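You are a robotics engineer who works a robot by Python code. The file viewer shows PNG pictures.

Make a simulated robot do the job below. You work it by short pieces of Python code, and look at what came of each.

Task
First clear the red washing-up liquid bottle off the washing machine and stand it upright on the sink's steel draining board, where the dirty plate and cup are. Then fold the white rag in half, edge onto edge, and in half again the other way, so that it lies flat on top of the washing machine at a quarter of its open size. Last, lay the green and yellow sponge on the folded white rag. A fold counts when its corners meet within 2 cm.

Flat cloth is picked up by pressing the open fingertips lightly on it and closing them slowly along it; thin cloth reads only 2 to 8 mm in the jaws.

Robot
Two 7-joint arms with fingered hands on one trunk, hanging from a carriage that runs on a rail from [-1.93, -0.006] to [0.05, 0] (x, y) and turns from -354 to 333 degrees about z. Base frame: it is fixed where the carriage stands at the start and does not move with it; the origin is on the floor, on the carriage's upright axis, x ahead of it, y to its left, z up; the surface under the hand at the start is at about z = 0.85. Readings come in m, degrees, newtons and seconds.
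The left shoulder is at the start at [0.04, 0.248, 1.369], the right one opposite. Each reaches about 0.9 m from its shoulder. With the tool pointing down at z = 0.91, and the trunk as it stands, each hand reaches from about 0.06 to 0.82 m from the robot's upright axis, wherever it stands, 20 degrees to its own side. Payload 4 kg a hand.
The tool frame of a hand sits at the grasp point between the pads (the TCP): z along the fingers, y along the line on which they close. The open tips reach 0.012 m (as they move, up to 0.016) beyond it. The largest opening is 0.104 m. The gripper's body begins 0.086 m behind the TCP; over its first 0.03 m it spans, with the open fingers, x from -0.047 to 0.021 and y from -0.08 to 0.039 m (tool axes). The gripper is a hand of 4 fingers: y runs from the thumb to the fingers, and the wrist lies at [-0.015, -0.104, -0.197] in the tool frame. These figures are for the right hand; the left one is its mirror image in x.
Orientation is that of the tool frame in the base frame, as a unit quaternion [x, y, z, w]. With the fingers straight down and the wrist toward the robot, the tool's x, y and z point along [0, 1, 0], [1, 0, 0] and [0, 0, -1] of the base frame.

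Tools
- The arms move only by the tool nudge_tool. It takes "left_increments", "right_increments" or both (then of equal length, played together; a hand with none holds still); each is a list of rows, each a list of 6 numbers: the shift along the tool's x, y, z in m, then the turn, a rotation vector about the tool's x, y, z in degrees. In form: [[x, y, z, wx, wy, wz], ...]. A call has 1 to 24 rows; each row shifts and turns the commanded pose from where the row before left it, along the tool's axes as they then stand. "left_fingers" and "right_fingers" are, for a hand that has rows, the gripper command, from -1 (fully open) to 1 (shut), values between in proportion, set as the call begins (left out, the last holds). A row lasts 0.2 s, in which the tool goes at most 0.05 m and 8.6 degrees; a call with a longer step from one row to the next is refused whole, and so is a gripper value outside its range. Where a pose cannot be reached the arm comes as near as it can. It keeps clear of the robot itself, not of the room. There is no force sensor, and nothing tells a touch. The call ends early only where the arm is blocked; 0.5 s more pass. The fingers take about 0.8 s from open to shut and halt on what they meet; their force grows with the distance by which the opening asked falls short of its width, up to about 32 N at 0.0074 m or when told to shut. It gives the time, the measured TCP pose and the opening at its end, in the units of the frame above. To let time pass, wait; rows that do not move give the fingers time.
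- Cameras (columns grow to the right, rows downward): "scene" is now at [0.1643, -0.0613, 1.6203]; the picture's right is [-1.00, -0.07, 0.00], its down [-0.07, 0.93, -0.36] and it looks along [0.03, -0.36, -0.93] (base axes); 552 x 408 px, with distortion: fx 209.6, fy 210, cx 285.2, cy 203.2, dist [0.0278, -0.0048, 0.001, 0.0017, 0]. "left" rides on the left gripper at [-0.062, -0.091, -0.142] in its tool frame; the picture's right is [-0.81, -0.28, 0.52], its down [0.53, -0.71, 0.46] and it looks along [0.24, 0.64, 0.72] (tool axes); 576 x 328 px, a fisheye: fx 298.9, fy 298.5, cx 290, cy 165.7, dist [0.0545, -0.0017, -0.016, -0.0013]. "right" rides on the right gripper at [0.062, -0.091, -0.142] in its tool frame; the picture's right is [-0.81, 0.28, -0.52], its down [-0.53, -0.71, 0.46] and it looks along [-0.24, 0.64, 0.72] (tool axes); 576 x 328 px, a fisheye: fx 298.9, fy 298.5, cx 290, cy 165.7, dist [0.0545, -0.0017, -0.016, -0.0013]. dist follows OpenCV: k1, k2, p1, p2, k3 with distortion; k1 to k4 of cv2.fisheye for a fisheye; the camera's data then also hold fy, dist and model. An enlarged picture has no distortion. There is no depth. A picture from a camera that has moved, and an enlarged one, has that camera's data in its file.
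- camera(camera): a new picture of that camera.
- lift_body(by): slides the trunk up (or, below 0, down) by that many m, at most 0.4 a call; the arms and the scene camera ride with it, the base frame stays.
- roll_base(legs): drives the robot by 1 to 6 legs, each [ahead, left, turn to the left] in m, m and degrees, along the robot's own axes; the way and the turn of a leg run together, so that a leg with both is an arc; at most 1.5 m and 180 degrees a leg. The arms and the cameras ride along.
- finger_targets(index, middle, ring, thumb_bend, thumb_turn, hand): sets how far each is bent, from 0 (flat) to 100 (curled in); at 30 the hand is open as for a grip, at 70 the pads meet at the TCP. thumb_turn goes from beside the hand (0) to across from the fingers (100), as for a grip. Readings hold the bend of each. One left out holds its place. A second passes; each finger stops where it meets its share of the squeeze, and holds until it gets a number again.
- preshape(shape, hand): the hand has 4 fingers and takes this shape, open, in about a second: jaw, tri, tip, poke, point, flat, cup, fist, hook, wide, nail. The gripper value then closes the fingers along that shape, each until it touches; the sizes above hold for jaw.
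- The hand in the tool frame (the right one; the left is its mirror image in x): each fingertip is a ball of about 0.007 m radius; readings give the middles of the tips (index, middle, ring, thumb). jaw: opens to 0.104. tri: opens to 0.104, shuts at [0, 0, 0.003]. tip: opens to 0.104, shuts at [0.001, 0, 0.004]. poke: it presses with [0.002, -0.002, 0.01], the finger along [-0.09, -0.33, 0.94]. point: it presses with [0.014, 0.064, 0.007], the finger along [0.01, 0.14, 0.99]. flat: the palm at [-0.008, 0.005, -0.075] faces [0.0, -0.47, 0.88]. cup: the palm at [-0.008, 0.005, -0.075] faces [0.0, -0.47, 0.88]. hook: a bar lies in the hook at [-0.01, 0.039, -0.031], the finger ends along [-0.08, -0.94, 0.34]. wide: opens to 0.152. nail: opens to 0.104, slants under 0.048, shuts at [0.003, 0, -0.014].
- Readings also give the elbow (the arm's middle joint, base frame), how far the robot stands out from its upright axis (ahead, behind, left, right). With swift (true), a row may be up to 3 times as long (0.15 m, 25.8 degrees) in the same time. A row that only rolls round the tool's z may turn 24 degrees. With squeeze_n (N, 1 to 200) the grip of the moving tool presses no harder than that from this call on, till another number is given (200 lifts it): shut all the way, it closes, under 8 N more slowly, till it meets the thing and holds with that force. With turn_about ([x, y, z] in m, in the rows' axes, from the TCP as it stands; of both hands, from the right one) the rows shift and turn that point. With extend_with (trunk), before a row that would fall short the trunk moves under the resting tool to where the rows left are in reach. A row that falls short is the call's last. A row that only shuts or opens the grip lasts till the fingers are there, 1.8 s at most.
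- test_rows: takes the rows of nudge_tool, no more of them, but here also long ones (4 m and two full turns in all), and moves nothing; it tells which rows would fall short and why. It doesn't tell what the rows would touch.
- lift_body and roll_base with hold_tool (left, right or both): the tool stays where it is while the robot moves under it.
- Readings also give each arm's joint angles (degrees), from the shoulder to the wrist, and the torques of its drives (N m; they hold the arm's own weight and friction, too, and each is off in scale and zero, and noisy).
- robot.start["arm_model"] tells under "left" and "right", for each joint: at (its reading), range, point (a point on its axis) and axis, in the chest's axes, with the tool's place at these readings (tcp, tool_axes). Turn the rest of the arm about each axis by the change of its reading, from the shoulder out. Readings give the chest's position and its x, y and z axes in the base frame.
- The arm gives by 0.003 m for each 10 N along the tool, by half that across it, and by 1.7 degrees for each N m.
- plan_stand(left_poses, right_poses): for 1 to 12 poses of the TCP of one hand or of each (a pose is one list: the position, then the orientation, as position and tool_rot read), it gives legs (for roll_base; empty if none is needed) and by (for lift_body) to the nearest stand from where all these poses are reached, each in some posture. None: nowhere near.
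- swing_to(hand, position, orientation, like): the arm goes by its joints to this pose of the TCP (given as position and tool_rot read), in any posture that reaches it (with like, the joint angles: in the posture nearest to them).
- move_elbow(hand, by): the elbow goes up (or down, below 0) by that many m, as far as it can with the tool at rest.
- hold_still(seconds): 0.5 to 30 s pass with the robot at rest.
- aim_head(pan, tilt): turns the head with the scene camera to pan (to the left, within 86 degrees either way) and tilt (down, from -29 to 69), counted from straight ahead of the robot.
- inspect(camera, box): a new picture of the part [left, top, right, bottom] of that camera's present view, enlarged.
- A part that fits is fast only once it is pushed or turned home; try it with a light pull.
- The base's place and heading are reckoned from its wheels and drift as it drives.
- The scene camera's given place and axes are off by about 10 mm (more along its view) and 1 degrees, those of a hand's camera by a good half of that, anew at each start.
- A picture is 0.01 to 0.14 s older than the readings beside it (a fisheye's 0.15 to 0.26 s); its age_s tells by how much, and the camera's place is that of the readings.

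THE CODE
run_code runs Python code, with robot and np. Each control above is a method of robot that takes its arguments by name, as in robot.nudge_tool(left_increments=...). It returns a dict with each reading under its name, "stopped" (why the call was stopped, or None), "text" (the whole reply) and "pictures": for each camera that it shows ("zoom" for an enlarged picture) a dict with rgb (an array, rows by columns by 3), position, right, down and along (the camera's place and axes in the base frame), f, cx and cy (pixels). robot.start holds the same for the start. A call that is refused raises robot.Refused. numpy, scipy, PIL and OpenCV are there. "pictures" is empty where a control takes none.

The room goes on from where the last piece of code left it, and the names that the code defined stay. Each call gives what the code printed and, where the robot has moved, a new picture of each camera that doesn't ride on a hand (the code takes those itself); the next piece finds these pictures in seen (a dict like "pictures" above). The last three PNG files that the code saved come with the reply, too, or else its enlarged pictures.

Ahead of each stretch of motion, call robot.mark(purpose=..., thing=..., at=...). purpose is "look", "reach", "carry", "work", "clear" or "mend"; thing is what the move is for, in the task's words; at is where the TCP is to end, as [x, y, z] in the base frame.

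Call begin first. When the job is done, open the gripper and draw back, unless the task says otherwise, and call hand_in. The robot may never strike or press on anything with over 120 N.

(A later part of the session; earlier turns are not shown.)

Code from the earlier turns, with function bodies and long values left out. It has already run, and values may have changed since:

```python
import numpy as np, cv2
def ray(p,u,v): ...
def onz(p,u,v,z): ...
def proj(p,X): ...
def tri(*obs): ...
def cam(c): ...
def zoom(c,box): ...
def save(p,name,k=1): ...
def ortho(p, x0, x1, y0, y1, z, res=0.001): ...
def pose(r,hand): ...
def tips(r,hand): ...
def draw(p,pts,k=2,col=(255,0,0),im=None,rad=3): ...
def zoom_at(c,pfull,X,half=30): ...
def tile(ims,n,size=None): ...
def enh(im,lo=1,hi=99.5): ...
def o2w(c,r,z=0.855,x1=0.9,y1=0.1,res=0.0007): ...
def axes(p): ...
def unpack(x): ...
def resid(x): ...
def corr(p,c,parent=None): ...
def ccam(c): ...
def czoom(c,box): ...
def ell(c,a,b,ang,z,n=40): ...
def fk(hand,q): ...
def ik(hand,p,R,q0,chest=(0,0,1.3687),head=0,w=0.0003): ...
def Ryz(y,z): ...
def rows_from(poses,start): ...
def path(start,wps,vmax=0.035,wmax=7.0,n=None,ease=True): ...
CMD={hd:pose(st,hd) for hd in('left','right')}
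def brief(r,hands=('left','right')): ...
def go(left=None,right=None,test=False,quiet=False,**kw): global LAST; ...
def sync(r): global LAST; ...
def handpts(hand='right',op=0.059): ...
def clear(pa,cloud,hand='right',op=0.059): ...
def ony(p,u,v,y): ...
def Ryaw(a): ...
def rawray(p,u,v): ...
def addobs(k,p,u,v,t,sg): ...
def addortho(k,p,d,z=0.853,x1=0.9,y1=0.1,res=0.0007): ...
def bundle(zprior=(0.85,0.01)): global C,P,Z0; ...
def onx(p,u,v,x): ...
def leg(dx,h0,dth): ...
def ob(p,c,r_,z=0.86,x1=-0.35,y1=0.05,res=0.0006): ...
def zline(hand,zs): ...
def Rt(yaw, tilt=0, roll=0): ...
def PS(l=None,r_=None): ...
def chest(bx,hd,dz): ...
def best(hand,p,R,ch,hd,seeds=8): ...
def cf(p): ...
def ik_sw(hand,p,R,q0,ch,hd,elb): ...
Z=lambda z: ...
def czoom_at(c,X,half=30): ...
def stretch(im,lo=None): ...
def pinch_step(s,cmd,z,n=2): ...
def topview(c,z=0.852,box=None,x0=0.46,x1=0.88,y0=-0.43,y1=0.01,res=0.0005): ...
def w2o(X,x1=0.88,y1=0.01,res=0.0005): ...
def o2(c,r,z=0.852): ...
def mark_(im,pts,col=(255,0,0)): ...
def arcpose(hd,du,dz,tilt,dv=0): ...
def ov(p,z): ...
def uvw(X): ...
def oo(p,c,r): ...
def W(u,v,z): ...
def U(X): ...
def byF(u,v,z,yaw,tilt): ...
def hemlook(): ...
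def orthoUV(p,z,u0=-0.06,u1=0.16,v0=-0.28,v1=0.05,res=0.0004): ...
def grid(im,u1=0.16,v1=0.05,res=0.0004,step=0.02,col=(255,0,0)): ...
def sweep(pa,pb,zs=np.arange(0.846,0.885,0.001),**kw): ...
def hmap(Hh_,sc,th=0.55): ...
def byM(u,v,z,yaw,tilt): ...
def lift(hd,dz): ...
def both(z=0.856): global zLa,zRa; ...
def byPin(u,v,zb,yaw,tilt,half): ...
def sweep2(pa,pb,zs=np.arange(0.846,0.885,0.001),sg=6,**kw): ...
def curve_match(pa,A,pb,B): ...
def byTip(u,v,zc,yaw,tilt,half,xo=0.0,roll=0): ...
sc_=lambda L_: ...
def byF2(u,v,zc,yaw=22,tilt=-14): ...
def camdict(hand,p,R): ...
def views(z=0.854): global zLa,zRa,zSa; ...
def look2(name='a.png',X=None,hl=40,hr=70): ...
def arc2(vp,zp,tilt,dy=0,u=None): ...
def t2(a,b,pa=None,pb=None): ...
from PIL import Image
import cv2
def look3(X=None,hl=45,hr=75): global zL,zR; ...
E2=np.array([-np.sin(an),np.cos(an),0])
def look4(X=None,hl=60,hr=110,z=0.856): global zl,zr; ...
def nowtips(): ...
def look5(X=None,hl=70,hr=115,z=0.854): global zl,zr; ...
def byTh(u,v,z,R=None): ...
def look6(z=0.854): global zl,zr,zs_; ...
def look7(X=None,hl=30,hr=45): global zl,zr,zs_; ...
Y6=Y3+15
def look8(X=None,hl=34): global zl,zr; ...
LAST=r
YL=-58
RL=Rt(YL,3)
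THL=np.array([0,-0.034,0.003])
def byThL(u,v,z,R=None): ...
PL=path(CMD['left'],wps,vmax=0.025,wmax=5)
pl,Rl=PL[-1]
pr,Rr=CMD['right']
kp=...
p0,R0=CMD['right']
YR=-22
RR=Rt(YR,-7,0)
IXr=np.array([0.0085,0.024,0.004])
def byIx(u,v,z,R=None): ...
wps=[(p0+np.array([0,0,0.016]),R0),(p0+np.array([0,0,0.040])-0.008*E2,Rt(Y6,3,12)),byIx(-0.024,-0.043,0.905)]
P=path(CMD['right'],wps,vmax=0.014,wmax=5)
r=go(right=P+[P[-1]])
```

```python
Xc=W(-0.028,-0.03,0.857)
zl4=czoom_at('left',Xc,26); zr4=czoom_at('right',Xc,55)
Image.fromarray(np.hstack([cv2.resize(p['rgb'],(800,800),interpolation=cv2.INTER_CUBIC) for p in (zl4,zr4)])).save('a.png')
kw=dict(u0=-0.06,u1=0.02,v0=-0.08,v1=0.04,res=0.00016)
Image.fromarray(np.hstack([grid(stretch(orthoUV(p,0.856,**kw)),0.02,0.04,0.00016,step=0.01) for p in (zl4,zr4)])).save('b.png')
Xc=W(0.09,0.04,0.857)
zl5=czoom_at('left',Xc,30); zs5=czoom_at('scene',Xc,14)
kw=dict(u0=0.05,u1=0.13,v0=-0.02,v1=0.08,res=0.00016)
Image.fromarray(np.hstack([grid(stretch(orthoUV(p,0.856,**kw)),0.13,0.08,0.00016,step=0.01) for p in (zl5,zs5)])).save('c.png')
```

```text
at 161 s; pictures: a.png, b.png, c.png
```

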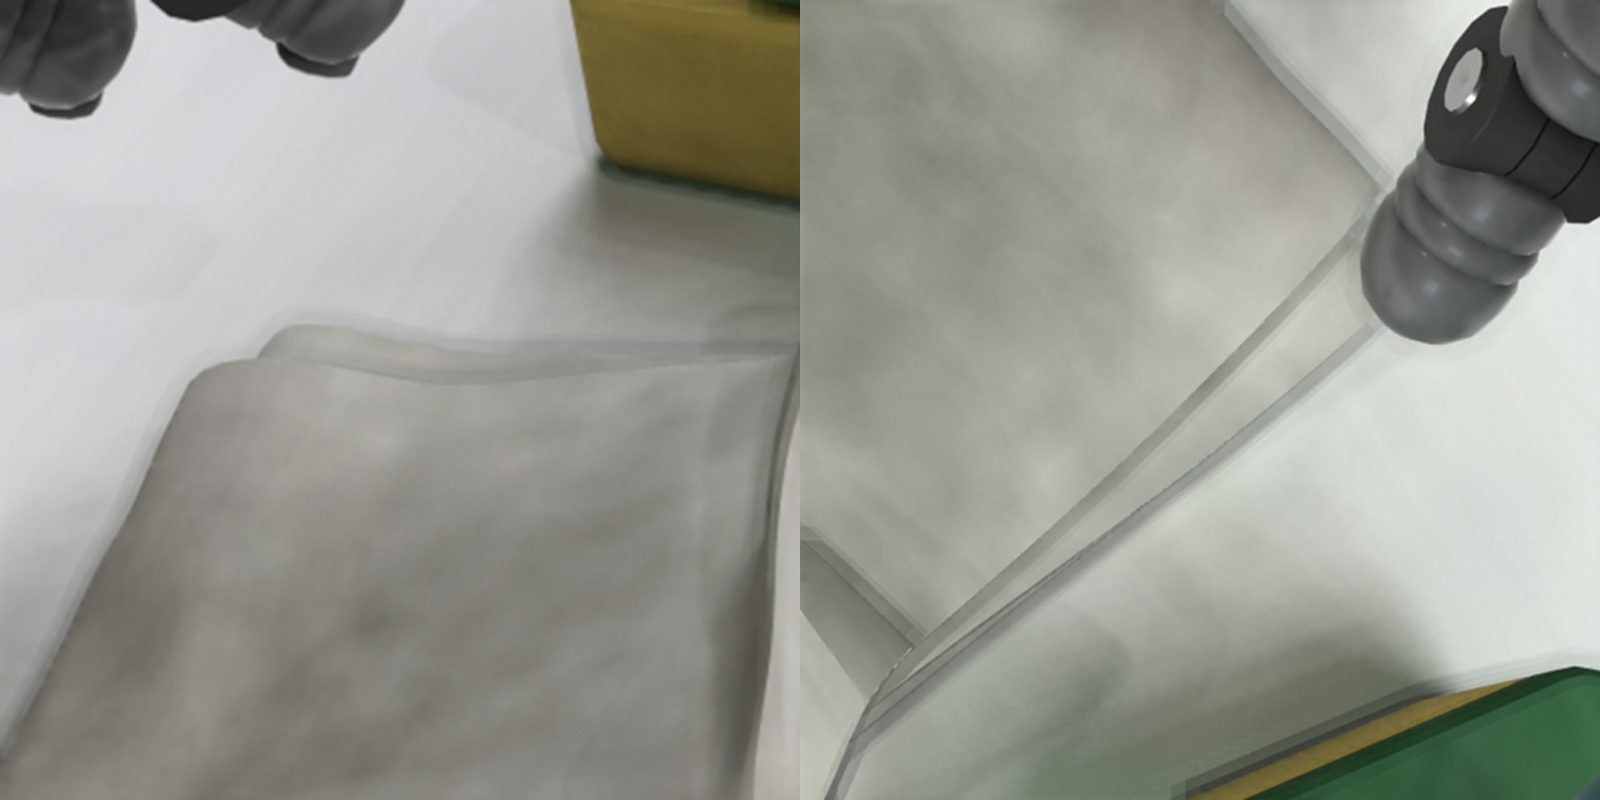

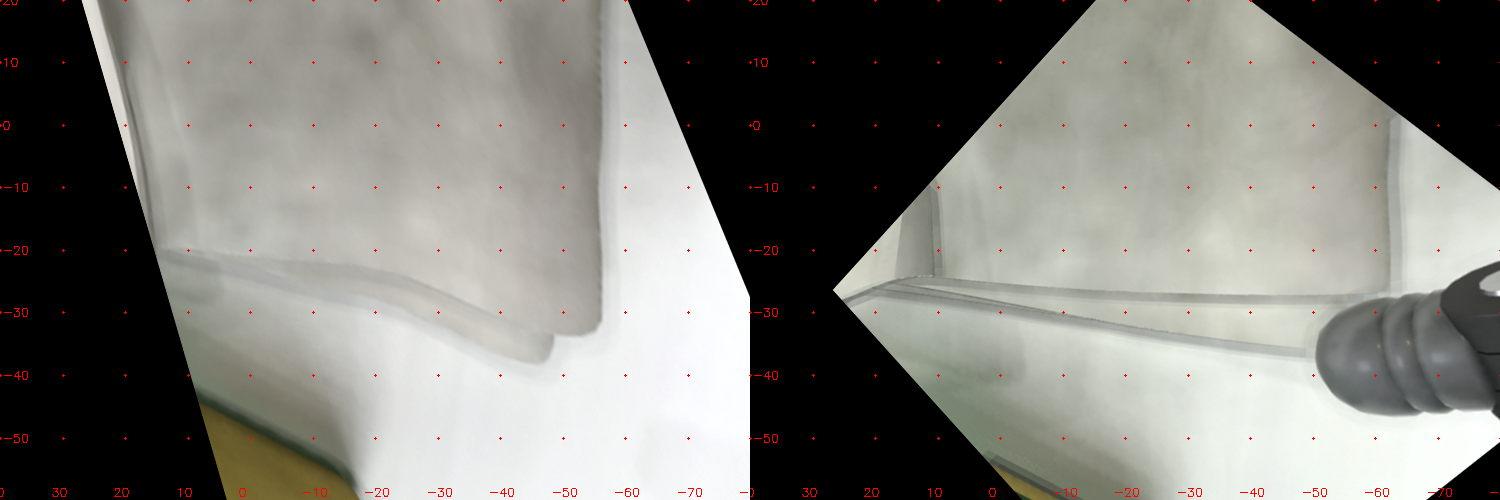

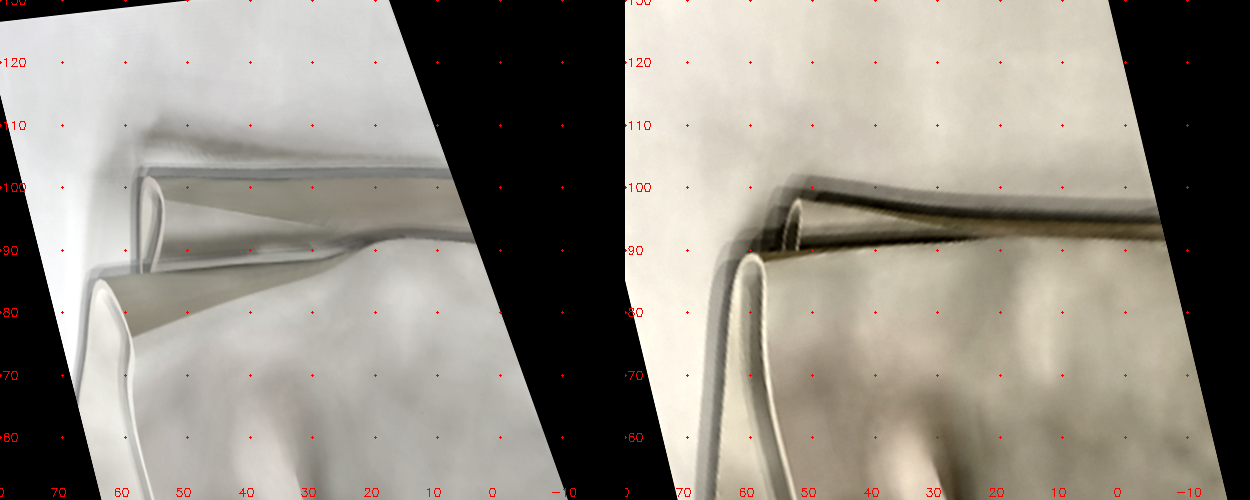

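```python
import inspect as _i
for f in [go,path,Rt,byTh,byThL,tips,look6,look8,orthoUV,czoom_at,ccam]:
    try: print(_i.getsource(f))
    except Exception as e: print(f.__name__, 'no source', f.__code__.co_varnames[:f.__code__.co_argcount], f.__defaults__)
look6()
print(LAST['text'])
```

```text
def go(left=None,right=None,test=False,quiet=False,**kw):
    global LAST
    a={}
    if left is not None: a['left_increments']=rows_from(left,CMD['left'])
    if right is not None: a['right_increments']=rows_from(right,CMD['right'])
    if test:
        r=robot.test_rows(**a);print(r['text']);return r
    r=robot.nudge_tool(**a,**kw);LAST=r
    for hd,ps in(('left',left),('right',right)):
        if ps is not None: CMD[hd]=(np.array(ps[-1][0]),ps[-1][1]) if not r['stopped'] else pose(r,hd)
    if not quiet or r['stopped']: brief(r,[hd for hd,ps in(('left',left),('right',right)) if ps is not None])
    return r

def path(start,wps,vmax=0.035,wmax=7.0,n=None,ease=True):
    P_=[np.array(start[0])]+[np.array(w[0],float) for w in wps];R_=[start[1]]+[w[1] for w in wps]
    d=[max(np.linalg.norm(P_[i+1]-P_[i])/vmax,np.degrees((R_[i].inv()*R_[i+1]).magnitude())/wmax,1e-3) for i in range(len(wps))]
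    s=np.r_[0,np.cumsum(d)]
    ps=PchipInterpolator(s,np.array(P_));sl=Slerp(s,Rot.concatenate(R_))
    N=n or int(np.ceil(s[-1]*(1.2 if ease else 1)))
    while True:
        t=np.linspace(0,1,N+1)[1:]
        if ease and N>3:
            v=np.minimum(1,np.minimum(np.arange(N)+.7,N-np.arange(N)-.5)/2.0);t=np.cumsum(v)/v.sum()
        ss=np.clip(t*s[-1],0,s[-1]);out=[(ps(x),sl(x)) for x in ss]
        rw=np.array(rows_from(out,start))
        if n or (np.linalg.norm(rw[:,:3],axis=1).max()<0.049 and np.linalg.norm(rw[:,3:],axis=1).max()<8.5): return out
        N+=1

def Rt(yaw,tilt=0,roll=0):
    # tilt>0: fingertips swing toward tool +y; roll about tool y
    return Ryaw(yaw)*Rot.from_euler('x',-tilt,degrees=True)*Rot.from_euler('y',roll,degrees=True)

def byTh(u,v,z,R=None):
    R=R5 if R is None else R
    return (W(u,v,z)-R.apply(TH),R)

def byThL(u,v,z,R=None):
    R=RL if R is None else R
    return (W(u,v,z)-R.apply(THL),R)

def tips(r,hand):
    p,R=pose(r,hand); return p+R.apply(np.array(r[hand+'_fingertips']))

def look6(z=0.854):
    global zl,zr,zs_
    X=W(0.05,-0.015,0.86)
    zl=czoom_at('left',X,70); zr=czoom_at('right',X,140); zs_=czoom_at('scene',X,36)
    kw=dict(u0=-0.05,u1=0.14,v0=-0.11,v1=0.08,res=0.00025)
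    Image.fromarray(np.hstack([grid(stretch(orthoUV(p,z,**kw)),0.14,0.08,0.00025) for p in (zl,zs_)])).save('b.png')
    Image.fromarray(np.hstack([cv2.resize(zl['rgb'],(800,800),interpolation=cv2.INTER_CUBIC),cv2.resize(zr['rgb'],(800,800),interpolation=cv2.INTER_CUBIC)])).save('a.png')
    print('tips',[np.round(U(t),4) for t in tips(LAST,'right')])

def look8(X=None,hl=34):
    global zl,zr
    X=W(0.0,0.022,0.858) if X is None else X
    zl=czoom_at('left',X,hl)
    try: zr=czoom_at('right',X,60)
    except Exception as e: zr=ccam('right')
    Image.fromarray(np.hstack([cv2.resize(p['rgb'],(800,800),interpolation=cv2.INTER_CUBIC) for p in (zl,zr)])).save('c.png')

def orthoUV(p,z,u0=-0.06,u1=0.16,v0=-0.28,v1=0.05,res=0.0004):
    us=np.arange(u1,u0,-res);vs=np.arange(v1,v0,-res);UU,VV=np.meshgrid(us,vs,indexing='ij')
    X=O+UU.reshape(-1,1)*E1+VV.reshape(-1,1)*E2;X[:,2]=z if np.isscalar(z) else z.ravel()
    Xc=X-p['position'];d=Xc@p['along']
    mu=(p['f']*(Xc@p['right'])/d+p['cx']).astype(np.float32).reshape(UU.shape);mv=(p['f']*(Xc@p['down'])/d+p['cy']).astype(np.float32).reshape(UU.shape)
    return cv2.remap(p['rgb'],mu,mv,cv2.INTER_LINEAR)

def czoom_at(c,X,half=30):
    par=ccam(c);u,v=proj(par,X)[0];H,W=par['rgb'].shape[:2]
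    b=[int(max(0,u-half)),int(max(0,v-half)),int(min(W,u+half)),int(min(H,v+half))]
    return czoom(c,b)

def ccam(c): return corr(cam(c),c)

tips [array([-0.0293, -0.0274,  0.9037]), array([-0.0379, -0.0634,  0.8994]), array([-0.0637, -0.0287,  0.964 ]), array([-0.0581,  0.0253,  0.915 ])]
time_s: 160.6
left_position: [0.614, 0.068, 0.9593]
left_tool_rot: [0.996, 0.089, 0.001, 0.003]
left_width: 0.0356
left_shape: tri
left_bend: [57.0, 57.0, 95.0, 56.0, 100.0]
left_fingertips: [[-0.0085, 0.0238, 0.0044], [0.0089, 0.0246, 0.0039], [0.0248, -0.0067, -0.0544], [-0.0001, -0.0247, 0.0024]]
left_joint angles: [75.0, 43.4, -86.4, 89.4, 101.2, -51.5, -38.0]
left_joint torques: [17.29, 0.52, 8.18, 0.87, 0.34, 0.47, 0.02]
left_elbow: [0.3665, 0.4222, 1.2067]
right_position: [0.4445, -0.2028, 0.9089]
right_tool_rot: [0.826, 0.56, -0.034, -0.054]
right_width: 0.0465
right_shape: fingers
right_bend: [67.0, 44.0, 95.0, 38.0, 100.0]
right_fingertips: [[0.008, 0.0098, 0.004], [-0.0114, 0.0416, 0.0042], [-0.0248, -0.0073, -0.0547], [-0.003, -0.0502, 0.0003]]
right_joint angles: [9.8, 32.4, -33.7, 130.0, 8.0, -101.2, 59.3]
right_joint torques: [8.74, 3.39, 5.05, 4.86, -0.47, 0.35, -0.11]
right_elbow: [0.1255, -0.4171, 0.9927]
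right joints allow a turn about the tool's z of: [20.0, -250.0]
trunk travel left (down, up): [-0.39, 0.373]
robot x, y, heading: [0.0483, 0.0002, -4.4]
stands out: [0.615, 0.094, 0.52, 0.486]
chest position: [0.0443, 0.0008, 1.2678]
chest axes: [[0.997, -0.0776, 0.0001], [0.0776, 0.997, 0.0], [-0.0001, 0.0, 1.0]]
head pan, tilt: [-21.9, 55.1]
at 161 s; pictures: b.png, a.png
```

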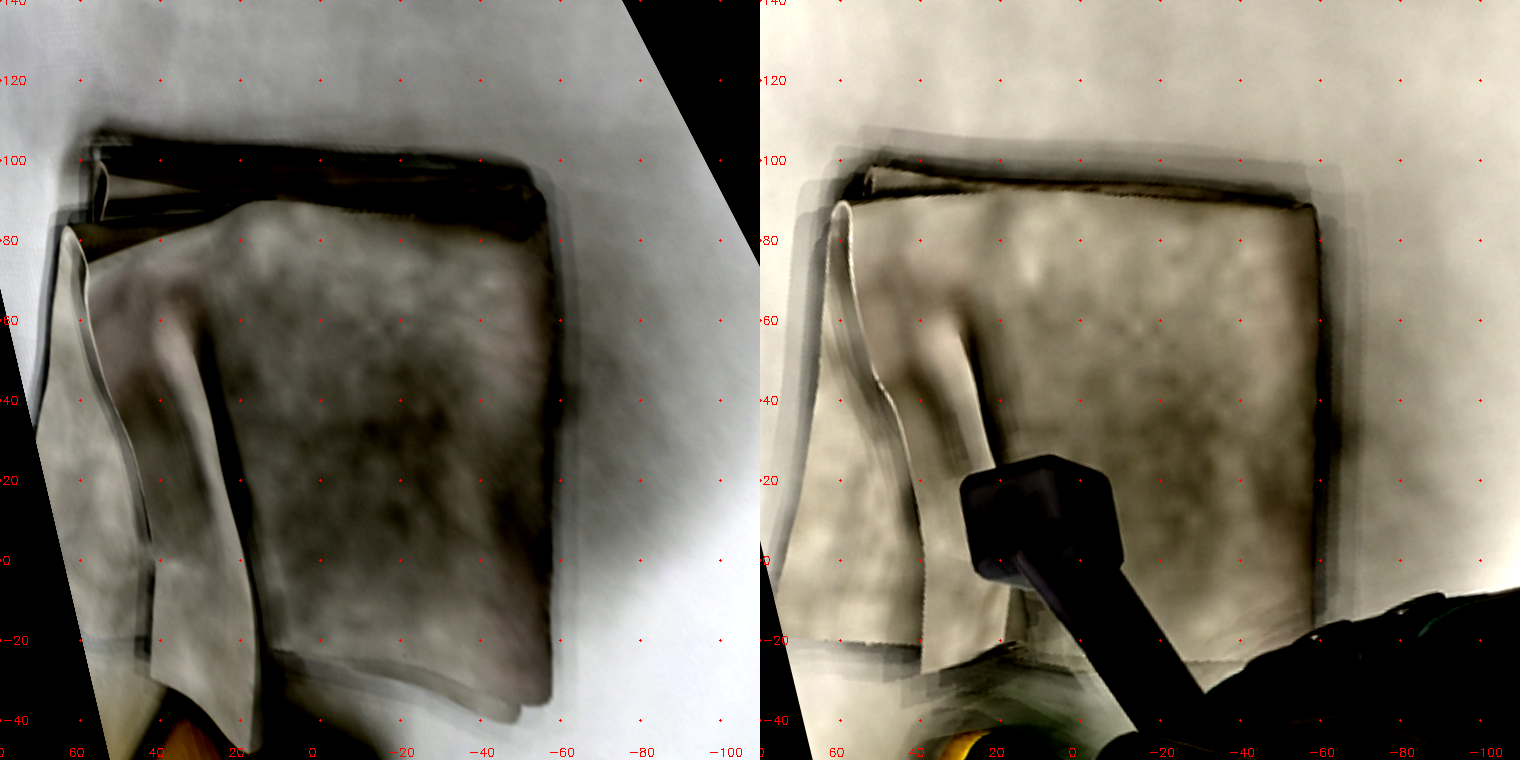

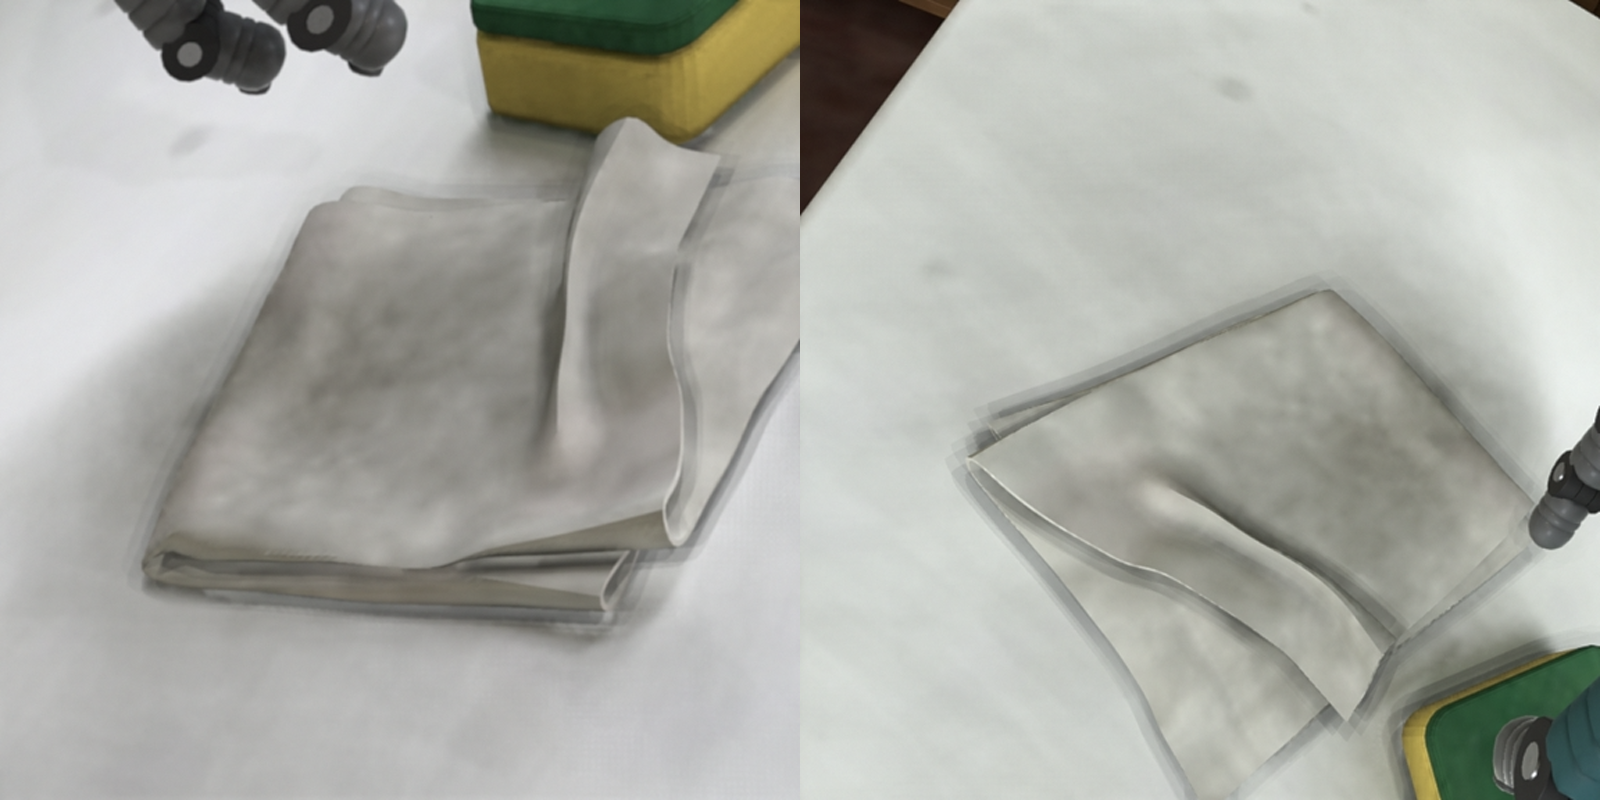

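```python
zs_=czoom_at('scene',W(0.02,0.02,0.855),40)
zr=czoom_at('right',W(0.0,0.05,0.855),120)
zl=czoom_at('left',W(0.0,0.05,0.855),60)
kw=dict(u0=-0.06,u1=0.11,v0=-0.07,v1=0.10,res=0.00028)
Image.fromarray(np.hstack([grid(stretch(orthoUV(p,0.852,**kw)),0.11,0.10,0.00028) for p in (zl,zs_,zr)])).save('b.png')
IXL=np.array([-0.0085,0.059,0.003]); IXR=np.array([0.014,0.063,0.0])
def at(tip,u,v,z,R): return (W(u,v,z)-R.apply(tip),R)
for yw in (65,80,95):
    R=Rt(yw,3,0)
    print('right',yw); go(right=path(CMD['right'],[at(IXR,-0.033,-0.030,0.895,R),at(IXR,-0.033,-0.030,0.86,R),at(IXR,-0.036,-0.052,0.86,R)],n=20),test=True)
print(CMD)
```

```text
right 65
every row is in reach
right fingertips at the last pose, as now bent (base frame): [[0.452, -0.27, 0.852], [0.483, -0.25, 0.854], [0.474, -0.302, 0.91], [0.437, -0.329, 0.853]]
right 80
every row is in reach
right fingertips at the last pose, as now bent (base frame): [[0.466, -0.273, 0.852], [0.49, -0.245, 0.854], [0.495, -0.298, 0.91], [0.466, -0.334, 0.853]]
right 95
every row is in reach
right fingertips at the last pose, as now bent (base frame): [[0.48, -0.272, 0.852], [0.496, -0.239, 0.853], [0.514, -0.289, 0.91], [0.496, -0.331, 0.853]]
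{'left': (array([0.615, 0.07 , 0.96 ]), Rotation.from_matrix(array([[ 0.9848,  0.1736,  0.    ],
                            [ 0.1736, -0.9848, -0.    ],
                            [ 0.    ,  0.    , -1.    ]]))), 'right': (array([ 0.4466, -0.2038,  0.9119]), Rotation.from_matrix(array([[ 0.3746,  0.9203, -0.113 ],
                            [ 0.9272, -0.3718,  0.0457],
                            [ 0.    , -0.1219, -0.9925]])))}
at 161 s; pictures: scene, b.png
```

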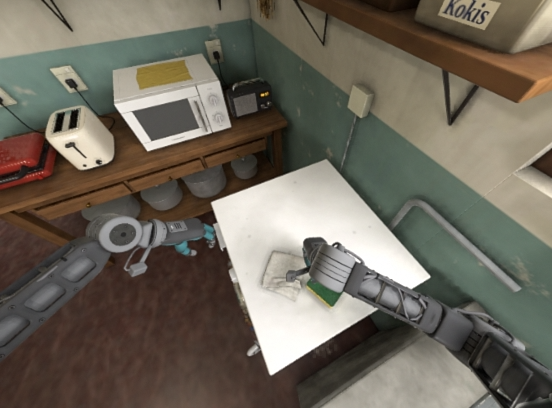

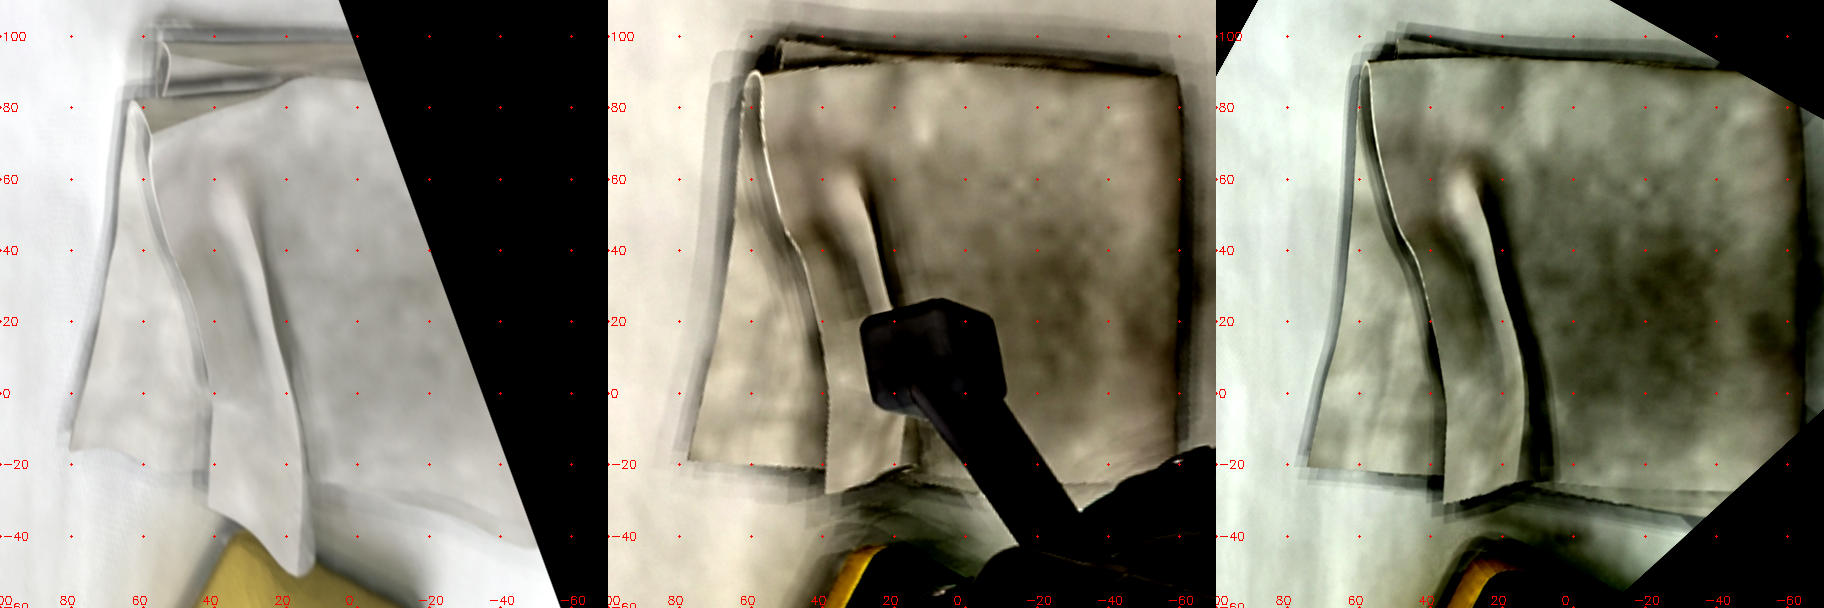

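```python
robot.mark(purpose='mend',thing='white rag',at=[float(x) for x in W(-0.033,-0.030,0.86)])
r=robot.preshape(shape='point',hand='right'); LAST=r
print(r['right_fingertips'],r['right_bend'])
print([np.round(U(t),4) for t in tips(LAST,'right')])
IXR=np.array(r['right_fingertips'][0])
RR=Rt(70,3,0); RL0=Rt(-129.8,-8,28)
pr=path(CMD['right'],[at(IXR,-0.028,-0.045,0.915,Rt(20,-3,0)),at(IXR,-0.033,-0.032,0.895,Rt(60,2,0)),at(IXR,-0.033,-0.030,0.875,RR)],n=18)
pl=path(CMD['left'],[at(IXL,0.09,0.13,0.93,Rt(-110,-4,15)),at(IXL,0.005,0.09,0.895,Rt(-127,-8,26)),at(IXL,-0.009,0.077,0.873,RL0)],n=18)
for a,b in zip(pl,pr):
    print(np.round(U(a[0]),3),np.round(U(b[0]),3),np.round(U(b[0]+b[1].apply(IXR)),3),[round(float((b[0]+b[1].apply(t))[2]),3) for t in r['right_fingertips']])
go(left=pl,right=pr,test=True)
print(np.abs(np.array(rows_from(pr,CMD['right']))).max(0))
```

```text
[[0.0148, 0.0643, -0.0011], [-0.0089, -0.0078, -0.0523], [-0.0254, -0.0107, -0.0593], [0.0262, 0.0367, -0.0232]] [27.0, 97.0, 98.0, 0.0, 33.0]
[array([-0.0057, -0.0773,  0.9023]), array([-0.0484, -0.0225,  0.962 ]), array([-0.0647, -0.0257,  0.9692]), array([-0.0025, -0.0503,  0.9277])]
[0.272 0.03  0.96 ] [-0.043 -0.023  0.913] [-0.007 -0.078  0.906] [0.906, 0.965, 0.973, 0.931]
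[0.256 0.049 0.959] [-0.051 -0.022  0.914] [-0.011 -0.074  0.908] [0.908, 0.967, 0.974, 0.933]
[0.238 0.07  0.958] [-0.06  -0.021  0.915] [-0.015 -0.068  0.91 ] [0.91, 0.968, 0.975, 0.935]
[0.22  0.088 0.956] [-0.068 -0.02   0.916] [-0.018 -0.063  0.912] [0.912, 0.969, 0.976, 0.936]
[0.204 0.104 0.954] [-0.075 -0.02   0.917] [-0.022 -0.059  0.913] [0.913, 0.97, 0.977, 0.937]
[0.189 0.118 0.951] [-0.081 -0.021  0.917] [-0.024 -0.054  0.914] [0.914, 0.97, 0.977, 0.938]
[0.175 0.129 0.949] [-0.086 -0.023  0.917] [-0.026 -0.05   0.914] [0.914, 0.97, 0.977, 0.938]
[0.164 0.137 0.946] [-0.09  -0.025  0.917] [-0.028 -0.046  0.915] [0.915, 0.97, 0.977, 0.938]
[0.154 0.142 0.942] [-0.093 -0.028  0.917] [-0.029 -0.042  0.915] [0.915, 0.969, 0.976, 0.939]
[0.147 0.143 0.939] [-0.095 -0.032  0.915] [-0.03  -0.04   0.914] [0.914, 0.968, 0.975, 0.937]
[0.137 0.139 0.935] [-0.097 -0.037  0.913] [-0.031 -0.038  0.913] [0.913, 0.965, 0.972, 0.935]
[0.122 0.129 0.931] [-0.097 -0.042  0.909] [-0.031 -0.037  0.91 ] [0.91, 0.961, 0.968, 0.932]
[0.103 0.117 0.926] [-0.097 -0.047  0.904] [-0.032 -0.036  0.906] [0.906, 0.956, 0.963, 0.928]
[0.085 0.104 0.92 ] [-0.096 -0.052  0.899] [-0.032 -0.034  0.901] [0.901, 0.951, 0.958, 0.923]
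[0.069 0.091 0.913] [-0.094 -0.057  0.893] [-0.033 -0.032  0.896] [0.896, 0.945, 0.952, 0.918]
[0.057 0.081 0.903] [-0.092 -0.061  0.884] [-0.033 -0.031  0.888] [0.888, 0.936, 0.943, 0.909]
[0.05  0.073 0.892] [-0.089 -0.064  0.874] [-0.033 -0.03   0.878] [0.878, 0.926, 0.933, 0.899]
[0.049 0.071 0.888] [-0.088 -0.066  0.871] [-0.033 -0.03   0.875] [0.875, 0.922, 0.929, 0.896]
every row is in reach
left fingertips at the last pose, as now bent (base frame): [[0.412, -0.091, 0.876], [0.423, -0.102, 0.884], [0.427, -0.077, 0.948], [0.448, -0.059, 0.888]]
right fingertips at the last pose, as now bent (base frame): [[0.455, -0.203, 0.874], [0.451, -0.282, 0.921], [0.465, -0.29, 0.927], [0.434, -0.226, 0.895]]
[0.0078 0.0047 0.0103 0.6796 0.4958 5.6767]
at 162 s; pictures: scene
```

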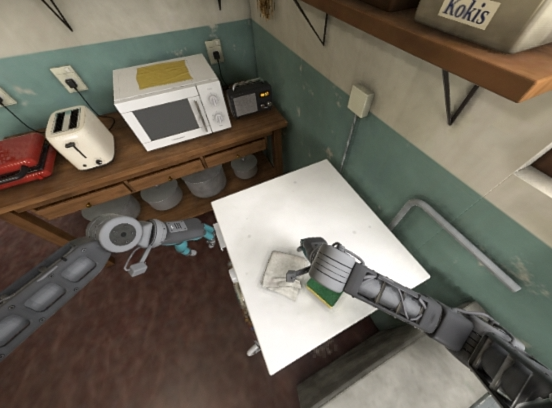

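```python
RR=Rt(100,-10,0)
pr=path(CMD['right'],[at(IXR,-0.028,-0.045,0.915,Rt(25,-8,0)),at(IXR,-0.033,-0.034,0.905,Rt(75,-10,0))],n=14)
pl=path(CMD['left'],[at(IXL,0.09,0.125,0.93,Rt(-110,-4,15)),at(IXL,0.01,0.10,0.90,Rt(-127,-8,26))],n=14)
print(np.linalg.norm(np.array(rows_from(pl,CMD['left']))[:,:3],axis=1).max(),np.linalg.norm(np.array(rows_from(pr,CMD['right']))[:,3:],axis=1).max())
r=go(left=pl,right=pr,left_fingers=-1,squeeze_n=200)
print(r['right_elbow'],r['left_elbow'],r['left_fingertips'],r['right_fingertips'],r['right_shape'])
print([np.round(U(t),4) for t in tips(LAST,'left')])
print([np.round(U(t),4) for t in tips(LAST,'right')])
def both(XL=None,XR=None,hl=90,hr=90,name='a.png'):
    global zl,zr
    zl=czoom_at('left',W(0.0,0.05,0.86) if XL is None else XL,hl); zr=czoom_at('right',W(-0.02,0.0,0.86) if XR is None else XR,hr)
    Image.fromarray(np.hstack([cv2.resize(p['rgb'],(800,int(800*p['rgb'].shape[0]/p['rgb'].shape[1])),interpolation=cv2.INTER_CUBIC)[:800] if p['rgb'].shape[0]>=p['rgb'].shape[1] else np.pad(cv2.resize(p['rgb'],(800,int(800*p['rgb'].shape[0]/p['rgb'].shape[1])),interpolation=cv2.INTER_CUBIC),((0,800-int(800*p['rgb'].shape[0]/p['rgb'].shape[1])),(0,0),(0,0))) for p in (zl,zr)])).save(name)
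both()
```

```text
0.030655833469158913 7.954708896774379
t 165.4 stopped None base [0.0483, 0.0002, -4.4] chest [0.0442, 0.0008, 1.2677]
left [ 0.4229 -0.0473  0.9124] err [-0.     -0.0024 -0.0022] 0.39 w 0.1024 q [71.3, 38.5, -97.7, 119.8, 69.9, -43.7, -50.0] elbow [0.3715, 0.4019, 1.1755]
right [ 0.4559 -0.2702  0.9134] err [-0.0007  0.0008 -0.0017] 0.39 w 0.0961 q [21.4, 54.0, -30.9, 113.6, 75.6, -78.2, -42.6] elbow [0.1435, -0.5105, 1.0875]
[0.1435, -0.5105, 1.0875] [0.3715, 0.4019, 1.1755] [[-0.0096, 0.0583, 0.0026], [0.0087, 0.0588, 0.0044], [0.0248, -0.0067, -0.0544], [-0.0001, -0.0587, 0.0014]] [[0.0141, 0.0631, -0.0008], [-0.0095, -0.0076, -0.0581], [-0.0249, -0.0106, -0.0626], [0.0173, 0.0306, -0.0257]] point
[array([0.0088, 0.0994, 0.8975]), array([0.0083, 0.0822, 0.9039]), array([0.0638, 0.0967, 0.9725]), array([0.1241, 0.0975, 0.9195])]
[array([-0.0336, -0.0341,  0.9035]), array([-0.0783, -0.0805,  0.972 ]), array([-0.0738, -0.0954,  0.977 ]), array([-0.0602, -0.0428,  0.9335])]
at 165 s; pictures: scene, a.png
```

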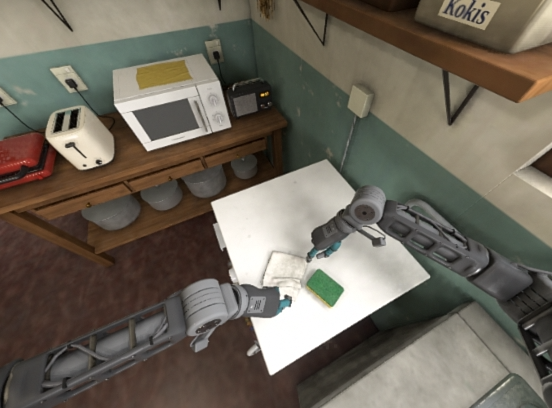

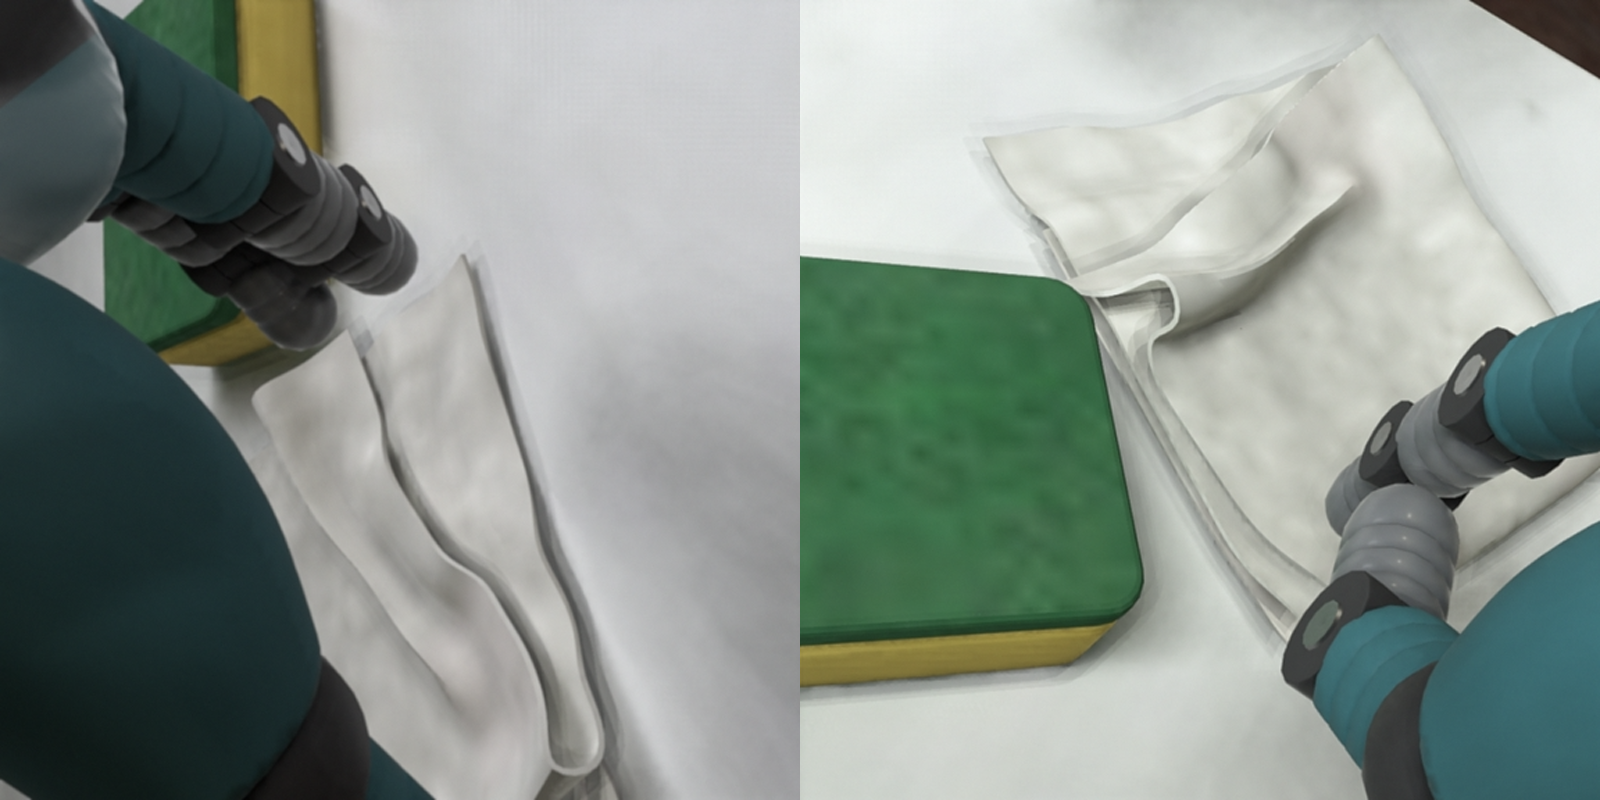

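```python
z1=czoom_at('right',W(-0.022,0.055,0.855),26)
z2=czoom_at('right',W(-0.03,-0.02,0.855),40)
Image.fromarray(np.hstack([cv2.resize(stretch(p['rgb']),(800,800),interpolation=cv2.INTER_CUBIC) for p in (z1,z2)])).save('c.png')
s=ccam('scene')
def ony(p,u,v,y):
    X0=onz(p,u,v,0.5); d=X0-p['position']; return p['position']+d*(y-p['position'][1])/d[1]
for uv in [(393,226),(415,203),(470,245),(516,288)]: print(np.round(ony(s,*uv,-0.575),3))
print(proj(s,np.array(LAST['right_elbow'])))
z3=czoom('scene',[380,170,552,400]); Image.fromarray(z3['rgb']).save('d.png')
```

```text
[ 0.452 -0.575  0.835]
[ 0.447 -0.575  0.991]
[ 0.279 -0.575  1.015]
[ 0.164 -0.575  1.012]
[[540.8371 303.8752]]
at 165 s; pictures: c.png, d.png
```

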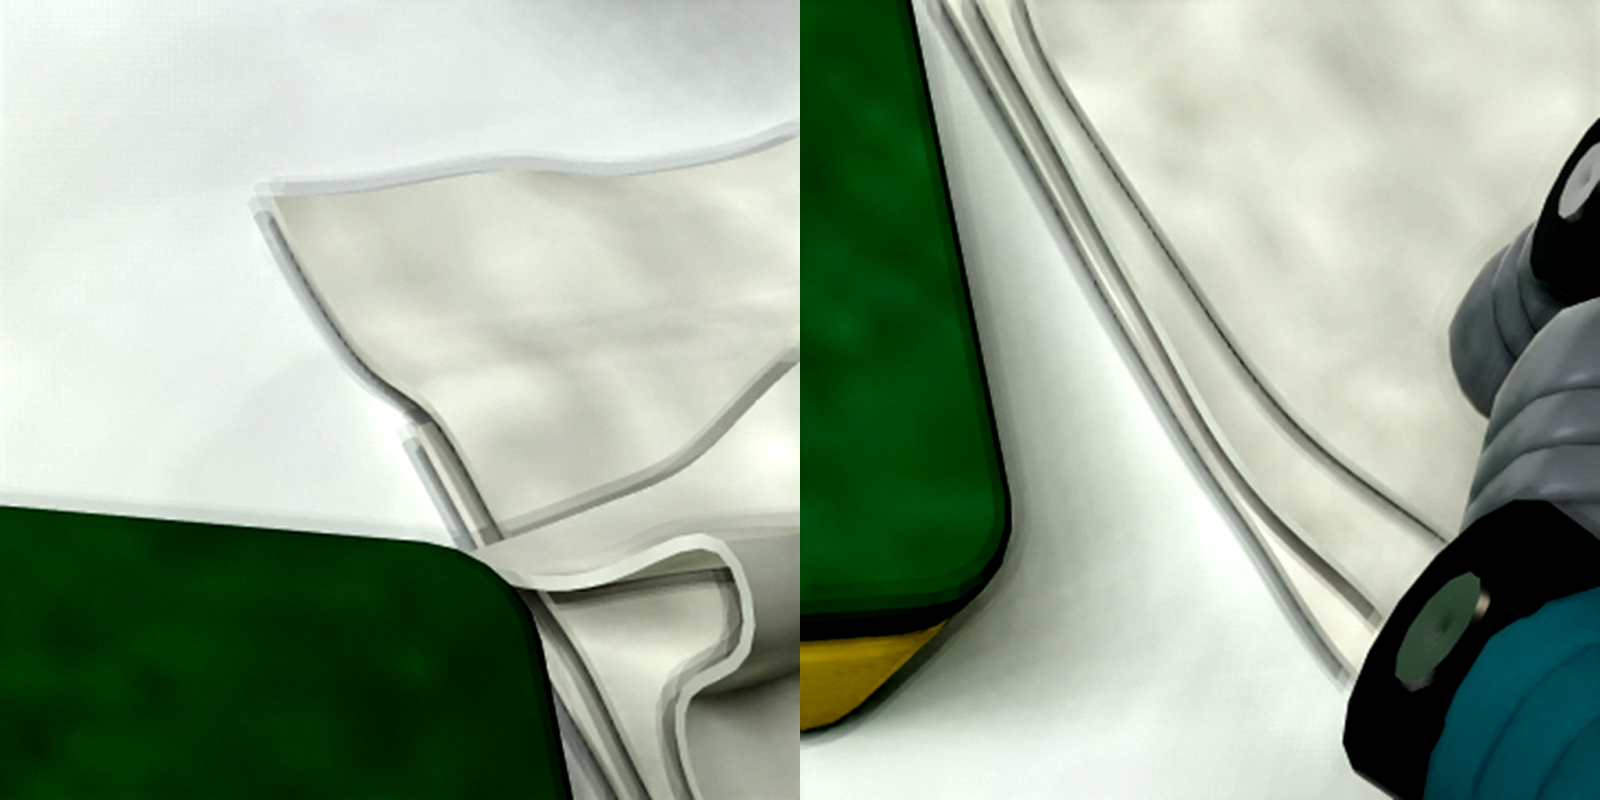

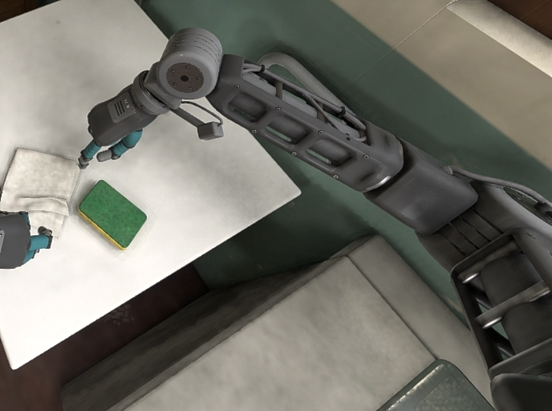

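```python
def P8(p,x,y,z): 
    s_=p['rgb'].shape[1]/800; s2=p['rgb'].shape[0]/800
    return U(onz(p,(x+.5)*s_-.5,(y+.5)*s2-.5,z))
print(z1['rgb'].shape)
print('F1',P8(z1,273,198,0.852),'Acorner',P8(z1,415,428,0.852),P8(z1,415,428,0.8535),'B edge there',P8(z1,440,415,0.856))
for (x,y,z,n) in [(1330-800,575,0.857,'BL2 edge'),(1350-800,478,0.860,'BL1 edge'),(1290-800,600,0.853,'A edge'),(1210-800,445,0.856,'BL2'),(1240-800,345,0.858,'BL1'),(1200-800,455,0.853,'A')]:
    print(n,np.round(P8(z2,x,y,z),4))
print('F1 left',U(onz(zl,465*zl['rgb'].shape[1]/800,254*zl['rgb'].shape[1]/800,0.852)))
print('tip proj left',proj(zl,tips(LAST,'left')[:2])*800/zl['rgb'].shape[1],'right',proj(zr,tips(LAST,'right')[[0,3]])*800/zr['rgb'].shape[1])
r=robot.move_elbow(hand='right',by=-0.06); LAST=r
print(r['stopped'],r['right_elbow'],r['right_joint angles'],r['right_position'])
```

```text
(576, 576, 3)
F1 [-0.0185  0.0796  0.852 ] Acorner [-0.0206  0.0559  0.852 ] [-0.0217  0.0552  0.8535] B edge there [-0.0206  0.0544  0.856 ]
BL2 edge [-0.0313 -0.0369  0.857 ]
BL1 edge [-0.0259 -0.0312  0.86  ]
A edge [-0.0334 -0.0366  0.853 ]
BL2 [-0.0328 -0.022   0.856 ]
BL1 [-0.0256 -0.0165  0.858 ]
A [-0.0322 -0.022   0.853 ]
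F1 left [-0.0185  0.0752  0.852 ]
tip proj left [[393.6745 246.6134]
 [313.2404 308.355 ]] right [[580.252  502.9891]
 [610.9157 549.9699]]
None [0.1331, -0.4667, 1.03] [13.3, 41.3, -16.9, 113.4, 66.4, -90.6, -46.6] [0.456, -0.2702, 0.9131]
at 166 s; pictures: scene
```

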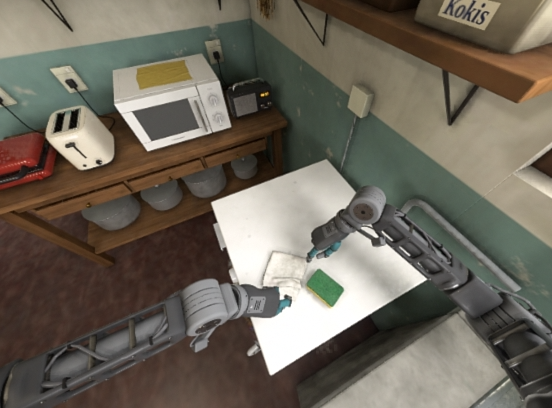

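```python
IXL=np.array([-0.0092,0.0585,0.0028]); MDL=np.array([0.0087,0.0588,0.0042]); IXR=np.array([0.0142,0.0635,-0.0008])
RR=Rt(75,-10,0)
pr=path(CMD['right'],[at(IXR,-0.031,-0.030,0.885,RR),at(IXR,-0.0305,-0.029,0.872,RR)],n=5)
pl=path(CMD['left'],[at(IXL,-0.008,0.081,0.882,RL0),at(IXL,-0.011,0.078,0.868,RL0)],n=5)
r=go(left=pl,right=pr)
print([np.round(U(t),4) for t in tips(LAST,'left')])
print([np.round(U(t),4) for t in tips(LAST,'right')])
def marked(p,hand,idx,zs,size=800):
    im=cv2.resize(p['rgb'],(size,size),interpolation=cv2.INTER_CUBIC); im=np.ascontiguousarray(stretch(im))
    sx=size/p['rgb'].shape[1]; sy=size/p['rgb'].shape[0]
    for i,z in zip(idx,zs):
        t=tips(LAST,hand)[i]; a=proj(p,t)[0]; t2=t.copy(); t2[2]=z; b=proj(p,t2)[0]
        cv2.circle(im,(int(a[0]*sx),int(a[1]*sy)),4,(255,0,0),-1); cv2.circle(im,(int(b[0]*sx),int(b[1]*sy)),4,(0,0,255),-1)
    return im
def close2(hl=40,hr=40):
    global zl,zr
    zl=czoom_at('left',tips(LAST,'left')[0]+[0,0,-0.005],hl); zr=czoom_at('right',tips(LAST,'right')[0]+[0,0,-0.005],hr)
    Image.fromarray(np.hstack([marked(zl,'left',[0,1],[0.852,0.855]),marked(zr,'right',[0],[0.855])])).save('c.png')
close2(); both(W(0.0,0.05,0.86),W(-0.02,0.025,0.86),80,80)
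```

```text
t 167.7 stopped None base [0.0483, 0.0002, -4.4] chest [0.0442, 0.0008, 1.268]
left [ 0.4278 -0.0823  0.8824] err [-0.0006 -0.0045 -0.0005] 0.16 w 0.1024 q [68.3, 32.3, -98.8, 112.7, 68.6, -40.6, -54.4] elbow [0.38, 0.373, 1.1552]
right [ 0.452  -0.2656  0.8822] err [-0.002  -0.0007 -0.    ] 0.16 w 0.0961 q [11.1, 40.5, -18.8, 111.6, 64.1, -86.9, -48.4] elbow [0.1266, -0.4568, 1.0292]
[array([-0.0146,  0.0761,  0.8674]), array([-0.0161,  0.0591,  0.8743]), array([0.0403, 0.0725, 0.9424]), array([0.1004, 0.0682, 0.8894])]
[array([-0.0325, -0.0283,  0.872 ]), array([-0.0768, -0.0747,  0.9407]), array([-0.0723, -0.0896,  0.9457]), array([-0.059 , -0.037 ,  0.9022])]
at 168 s; pictures: scene, c.png, a.png
```

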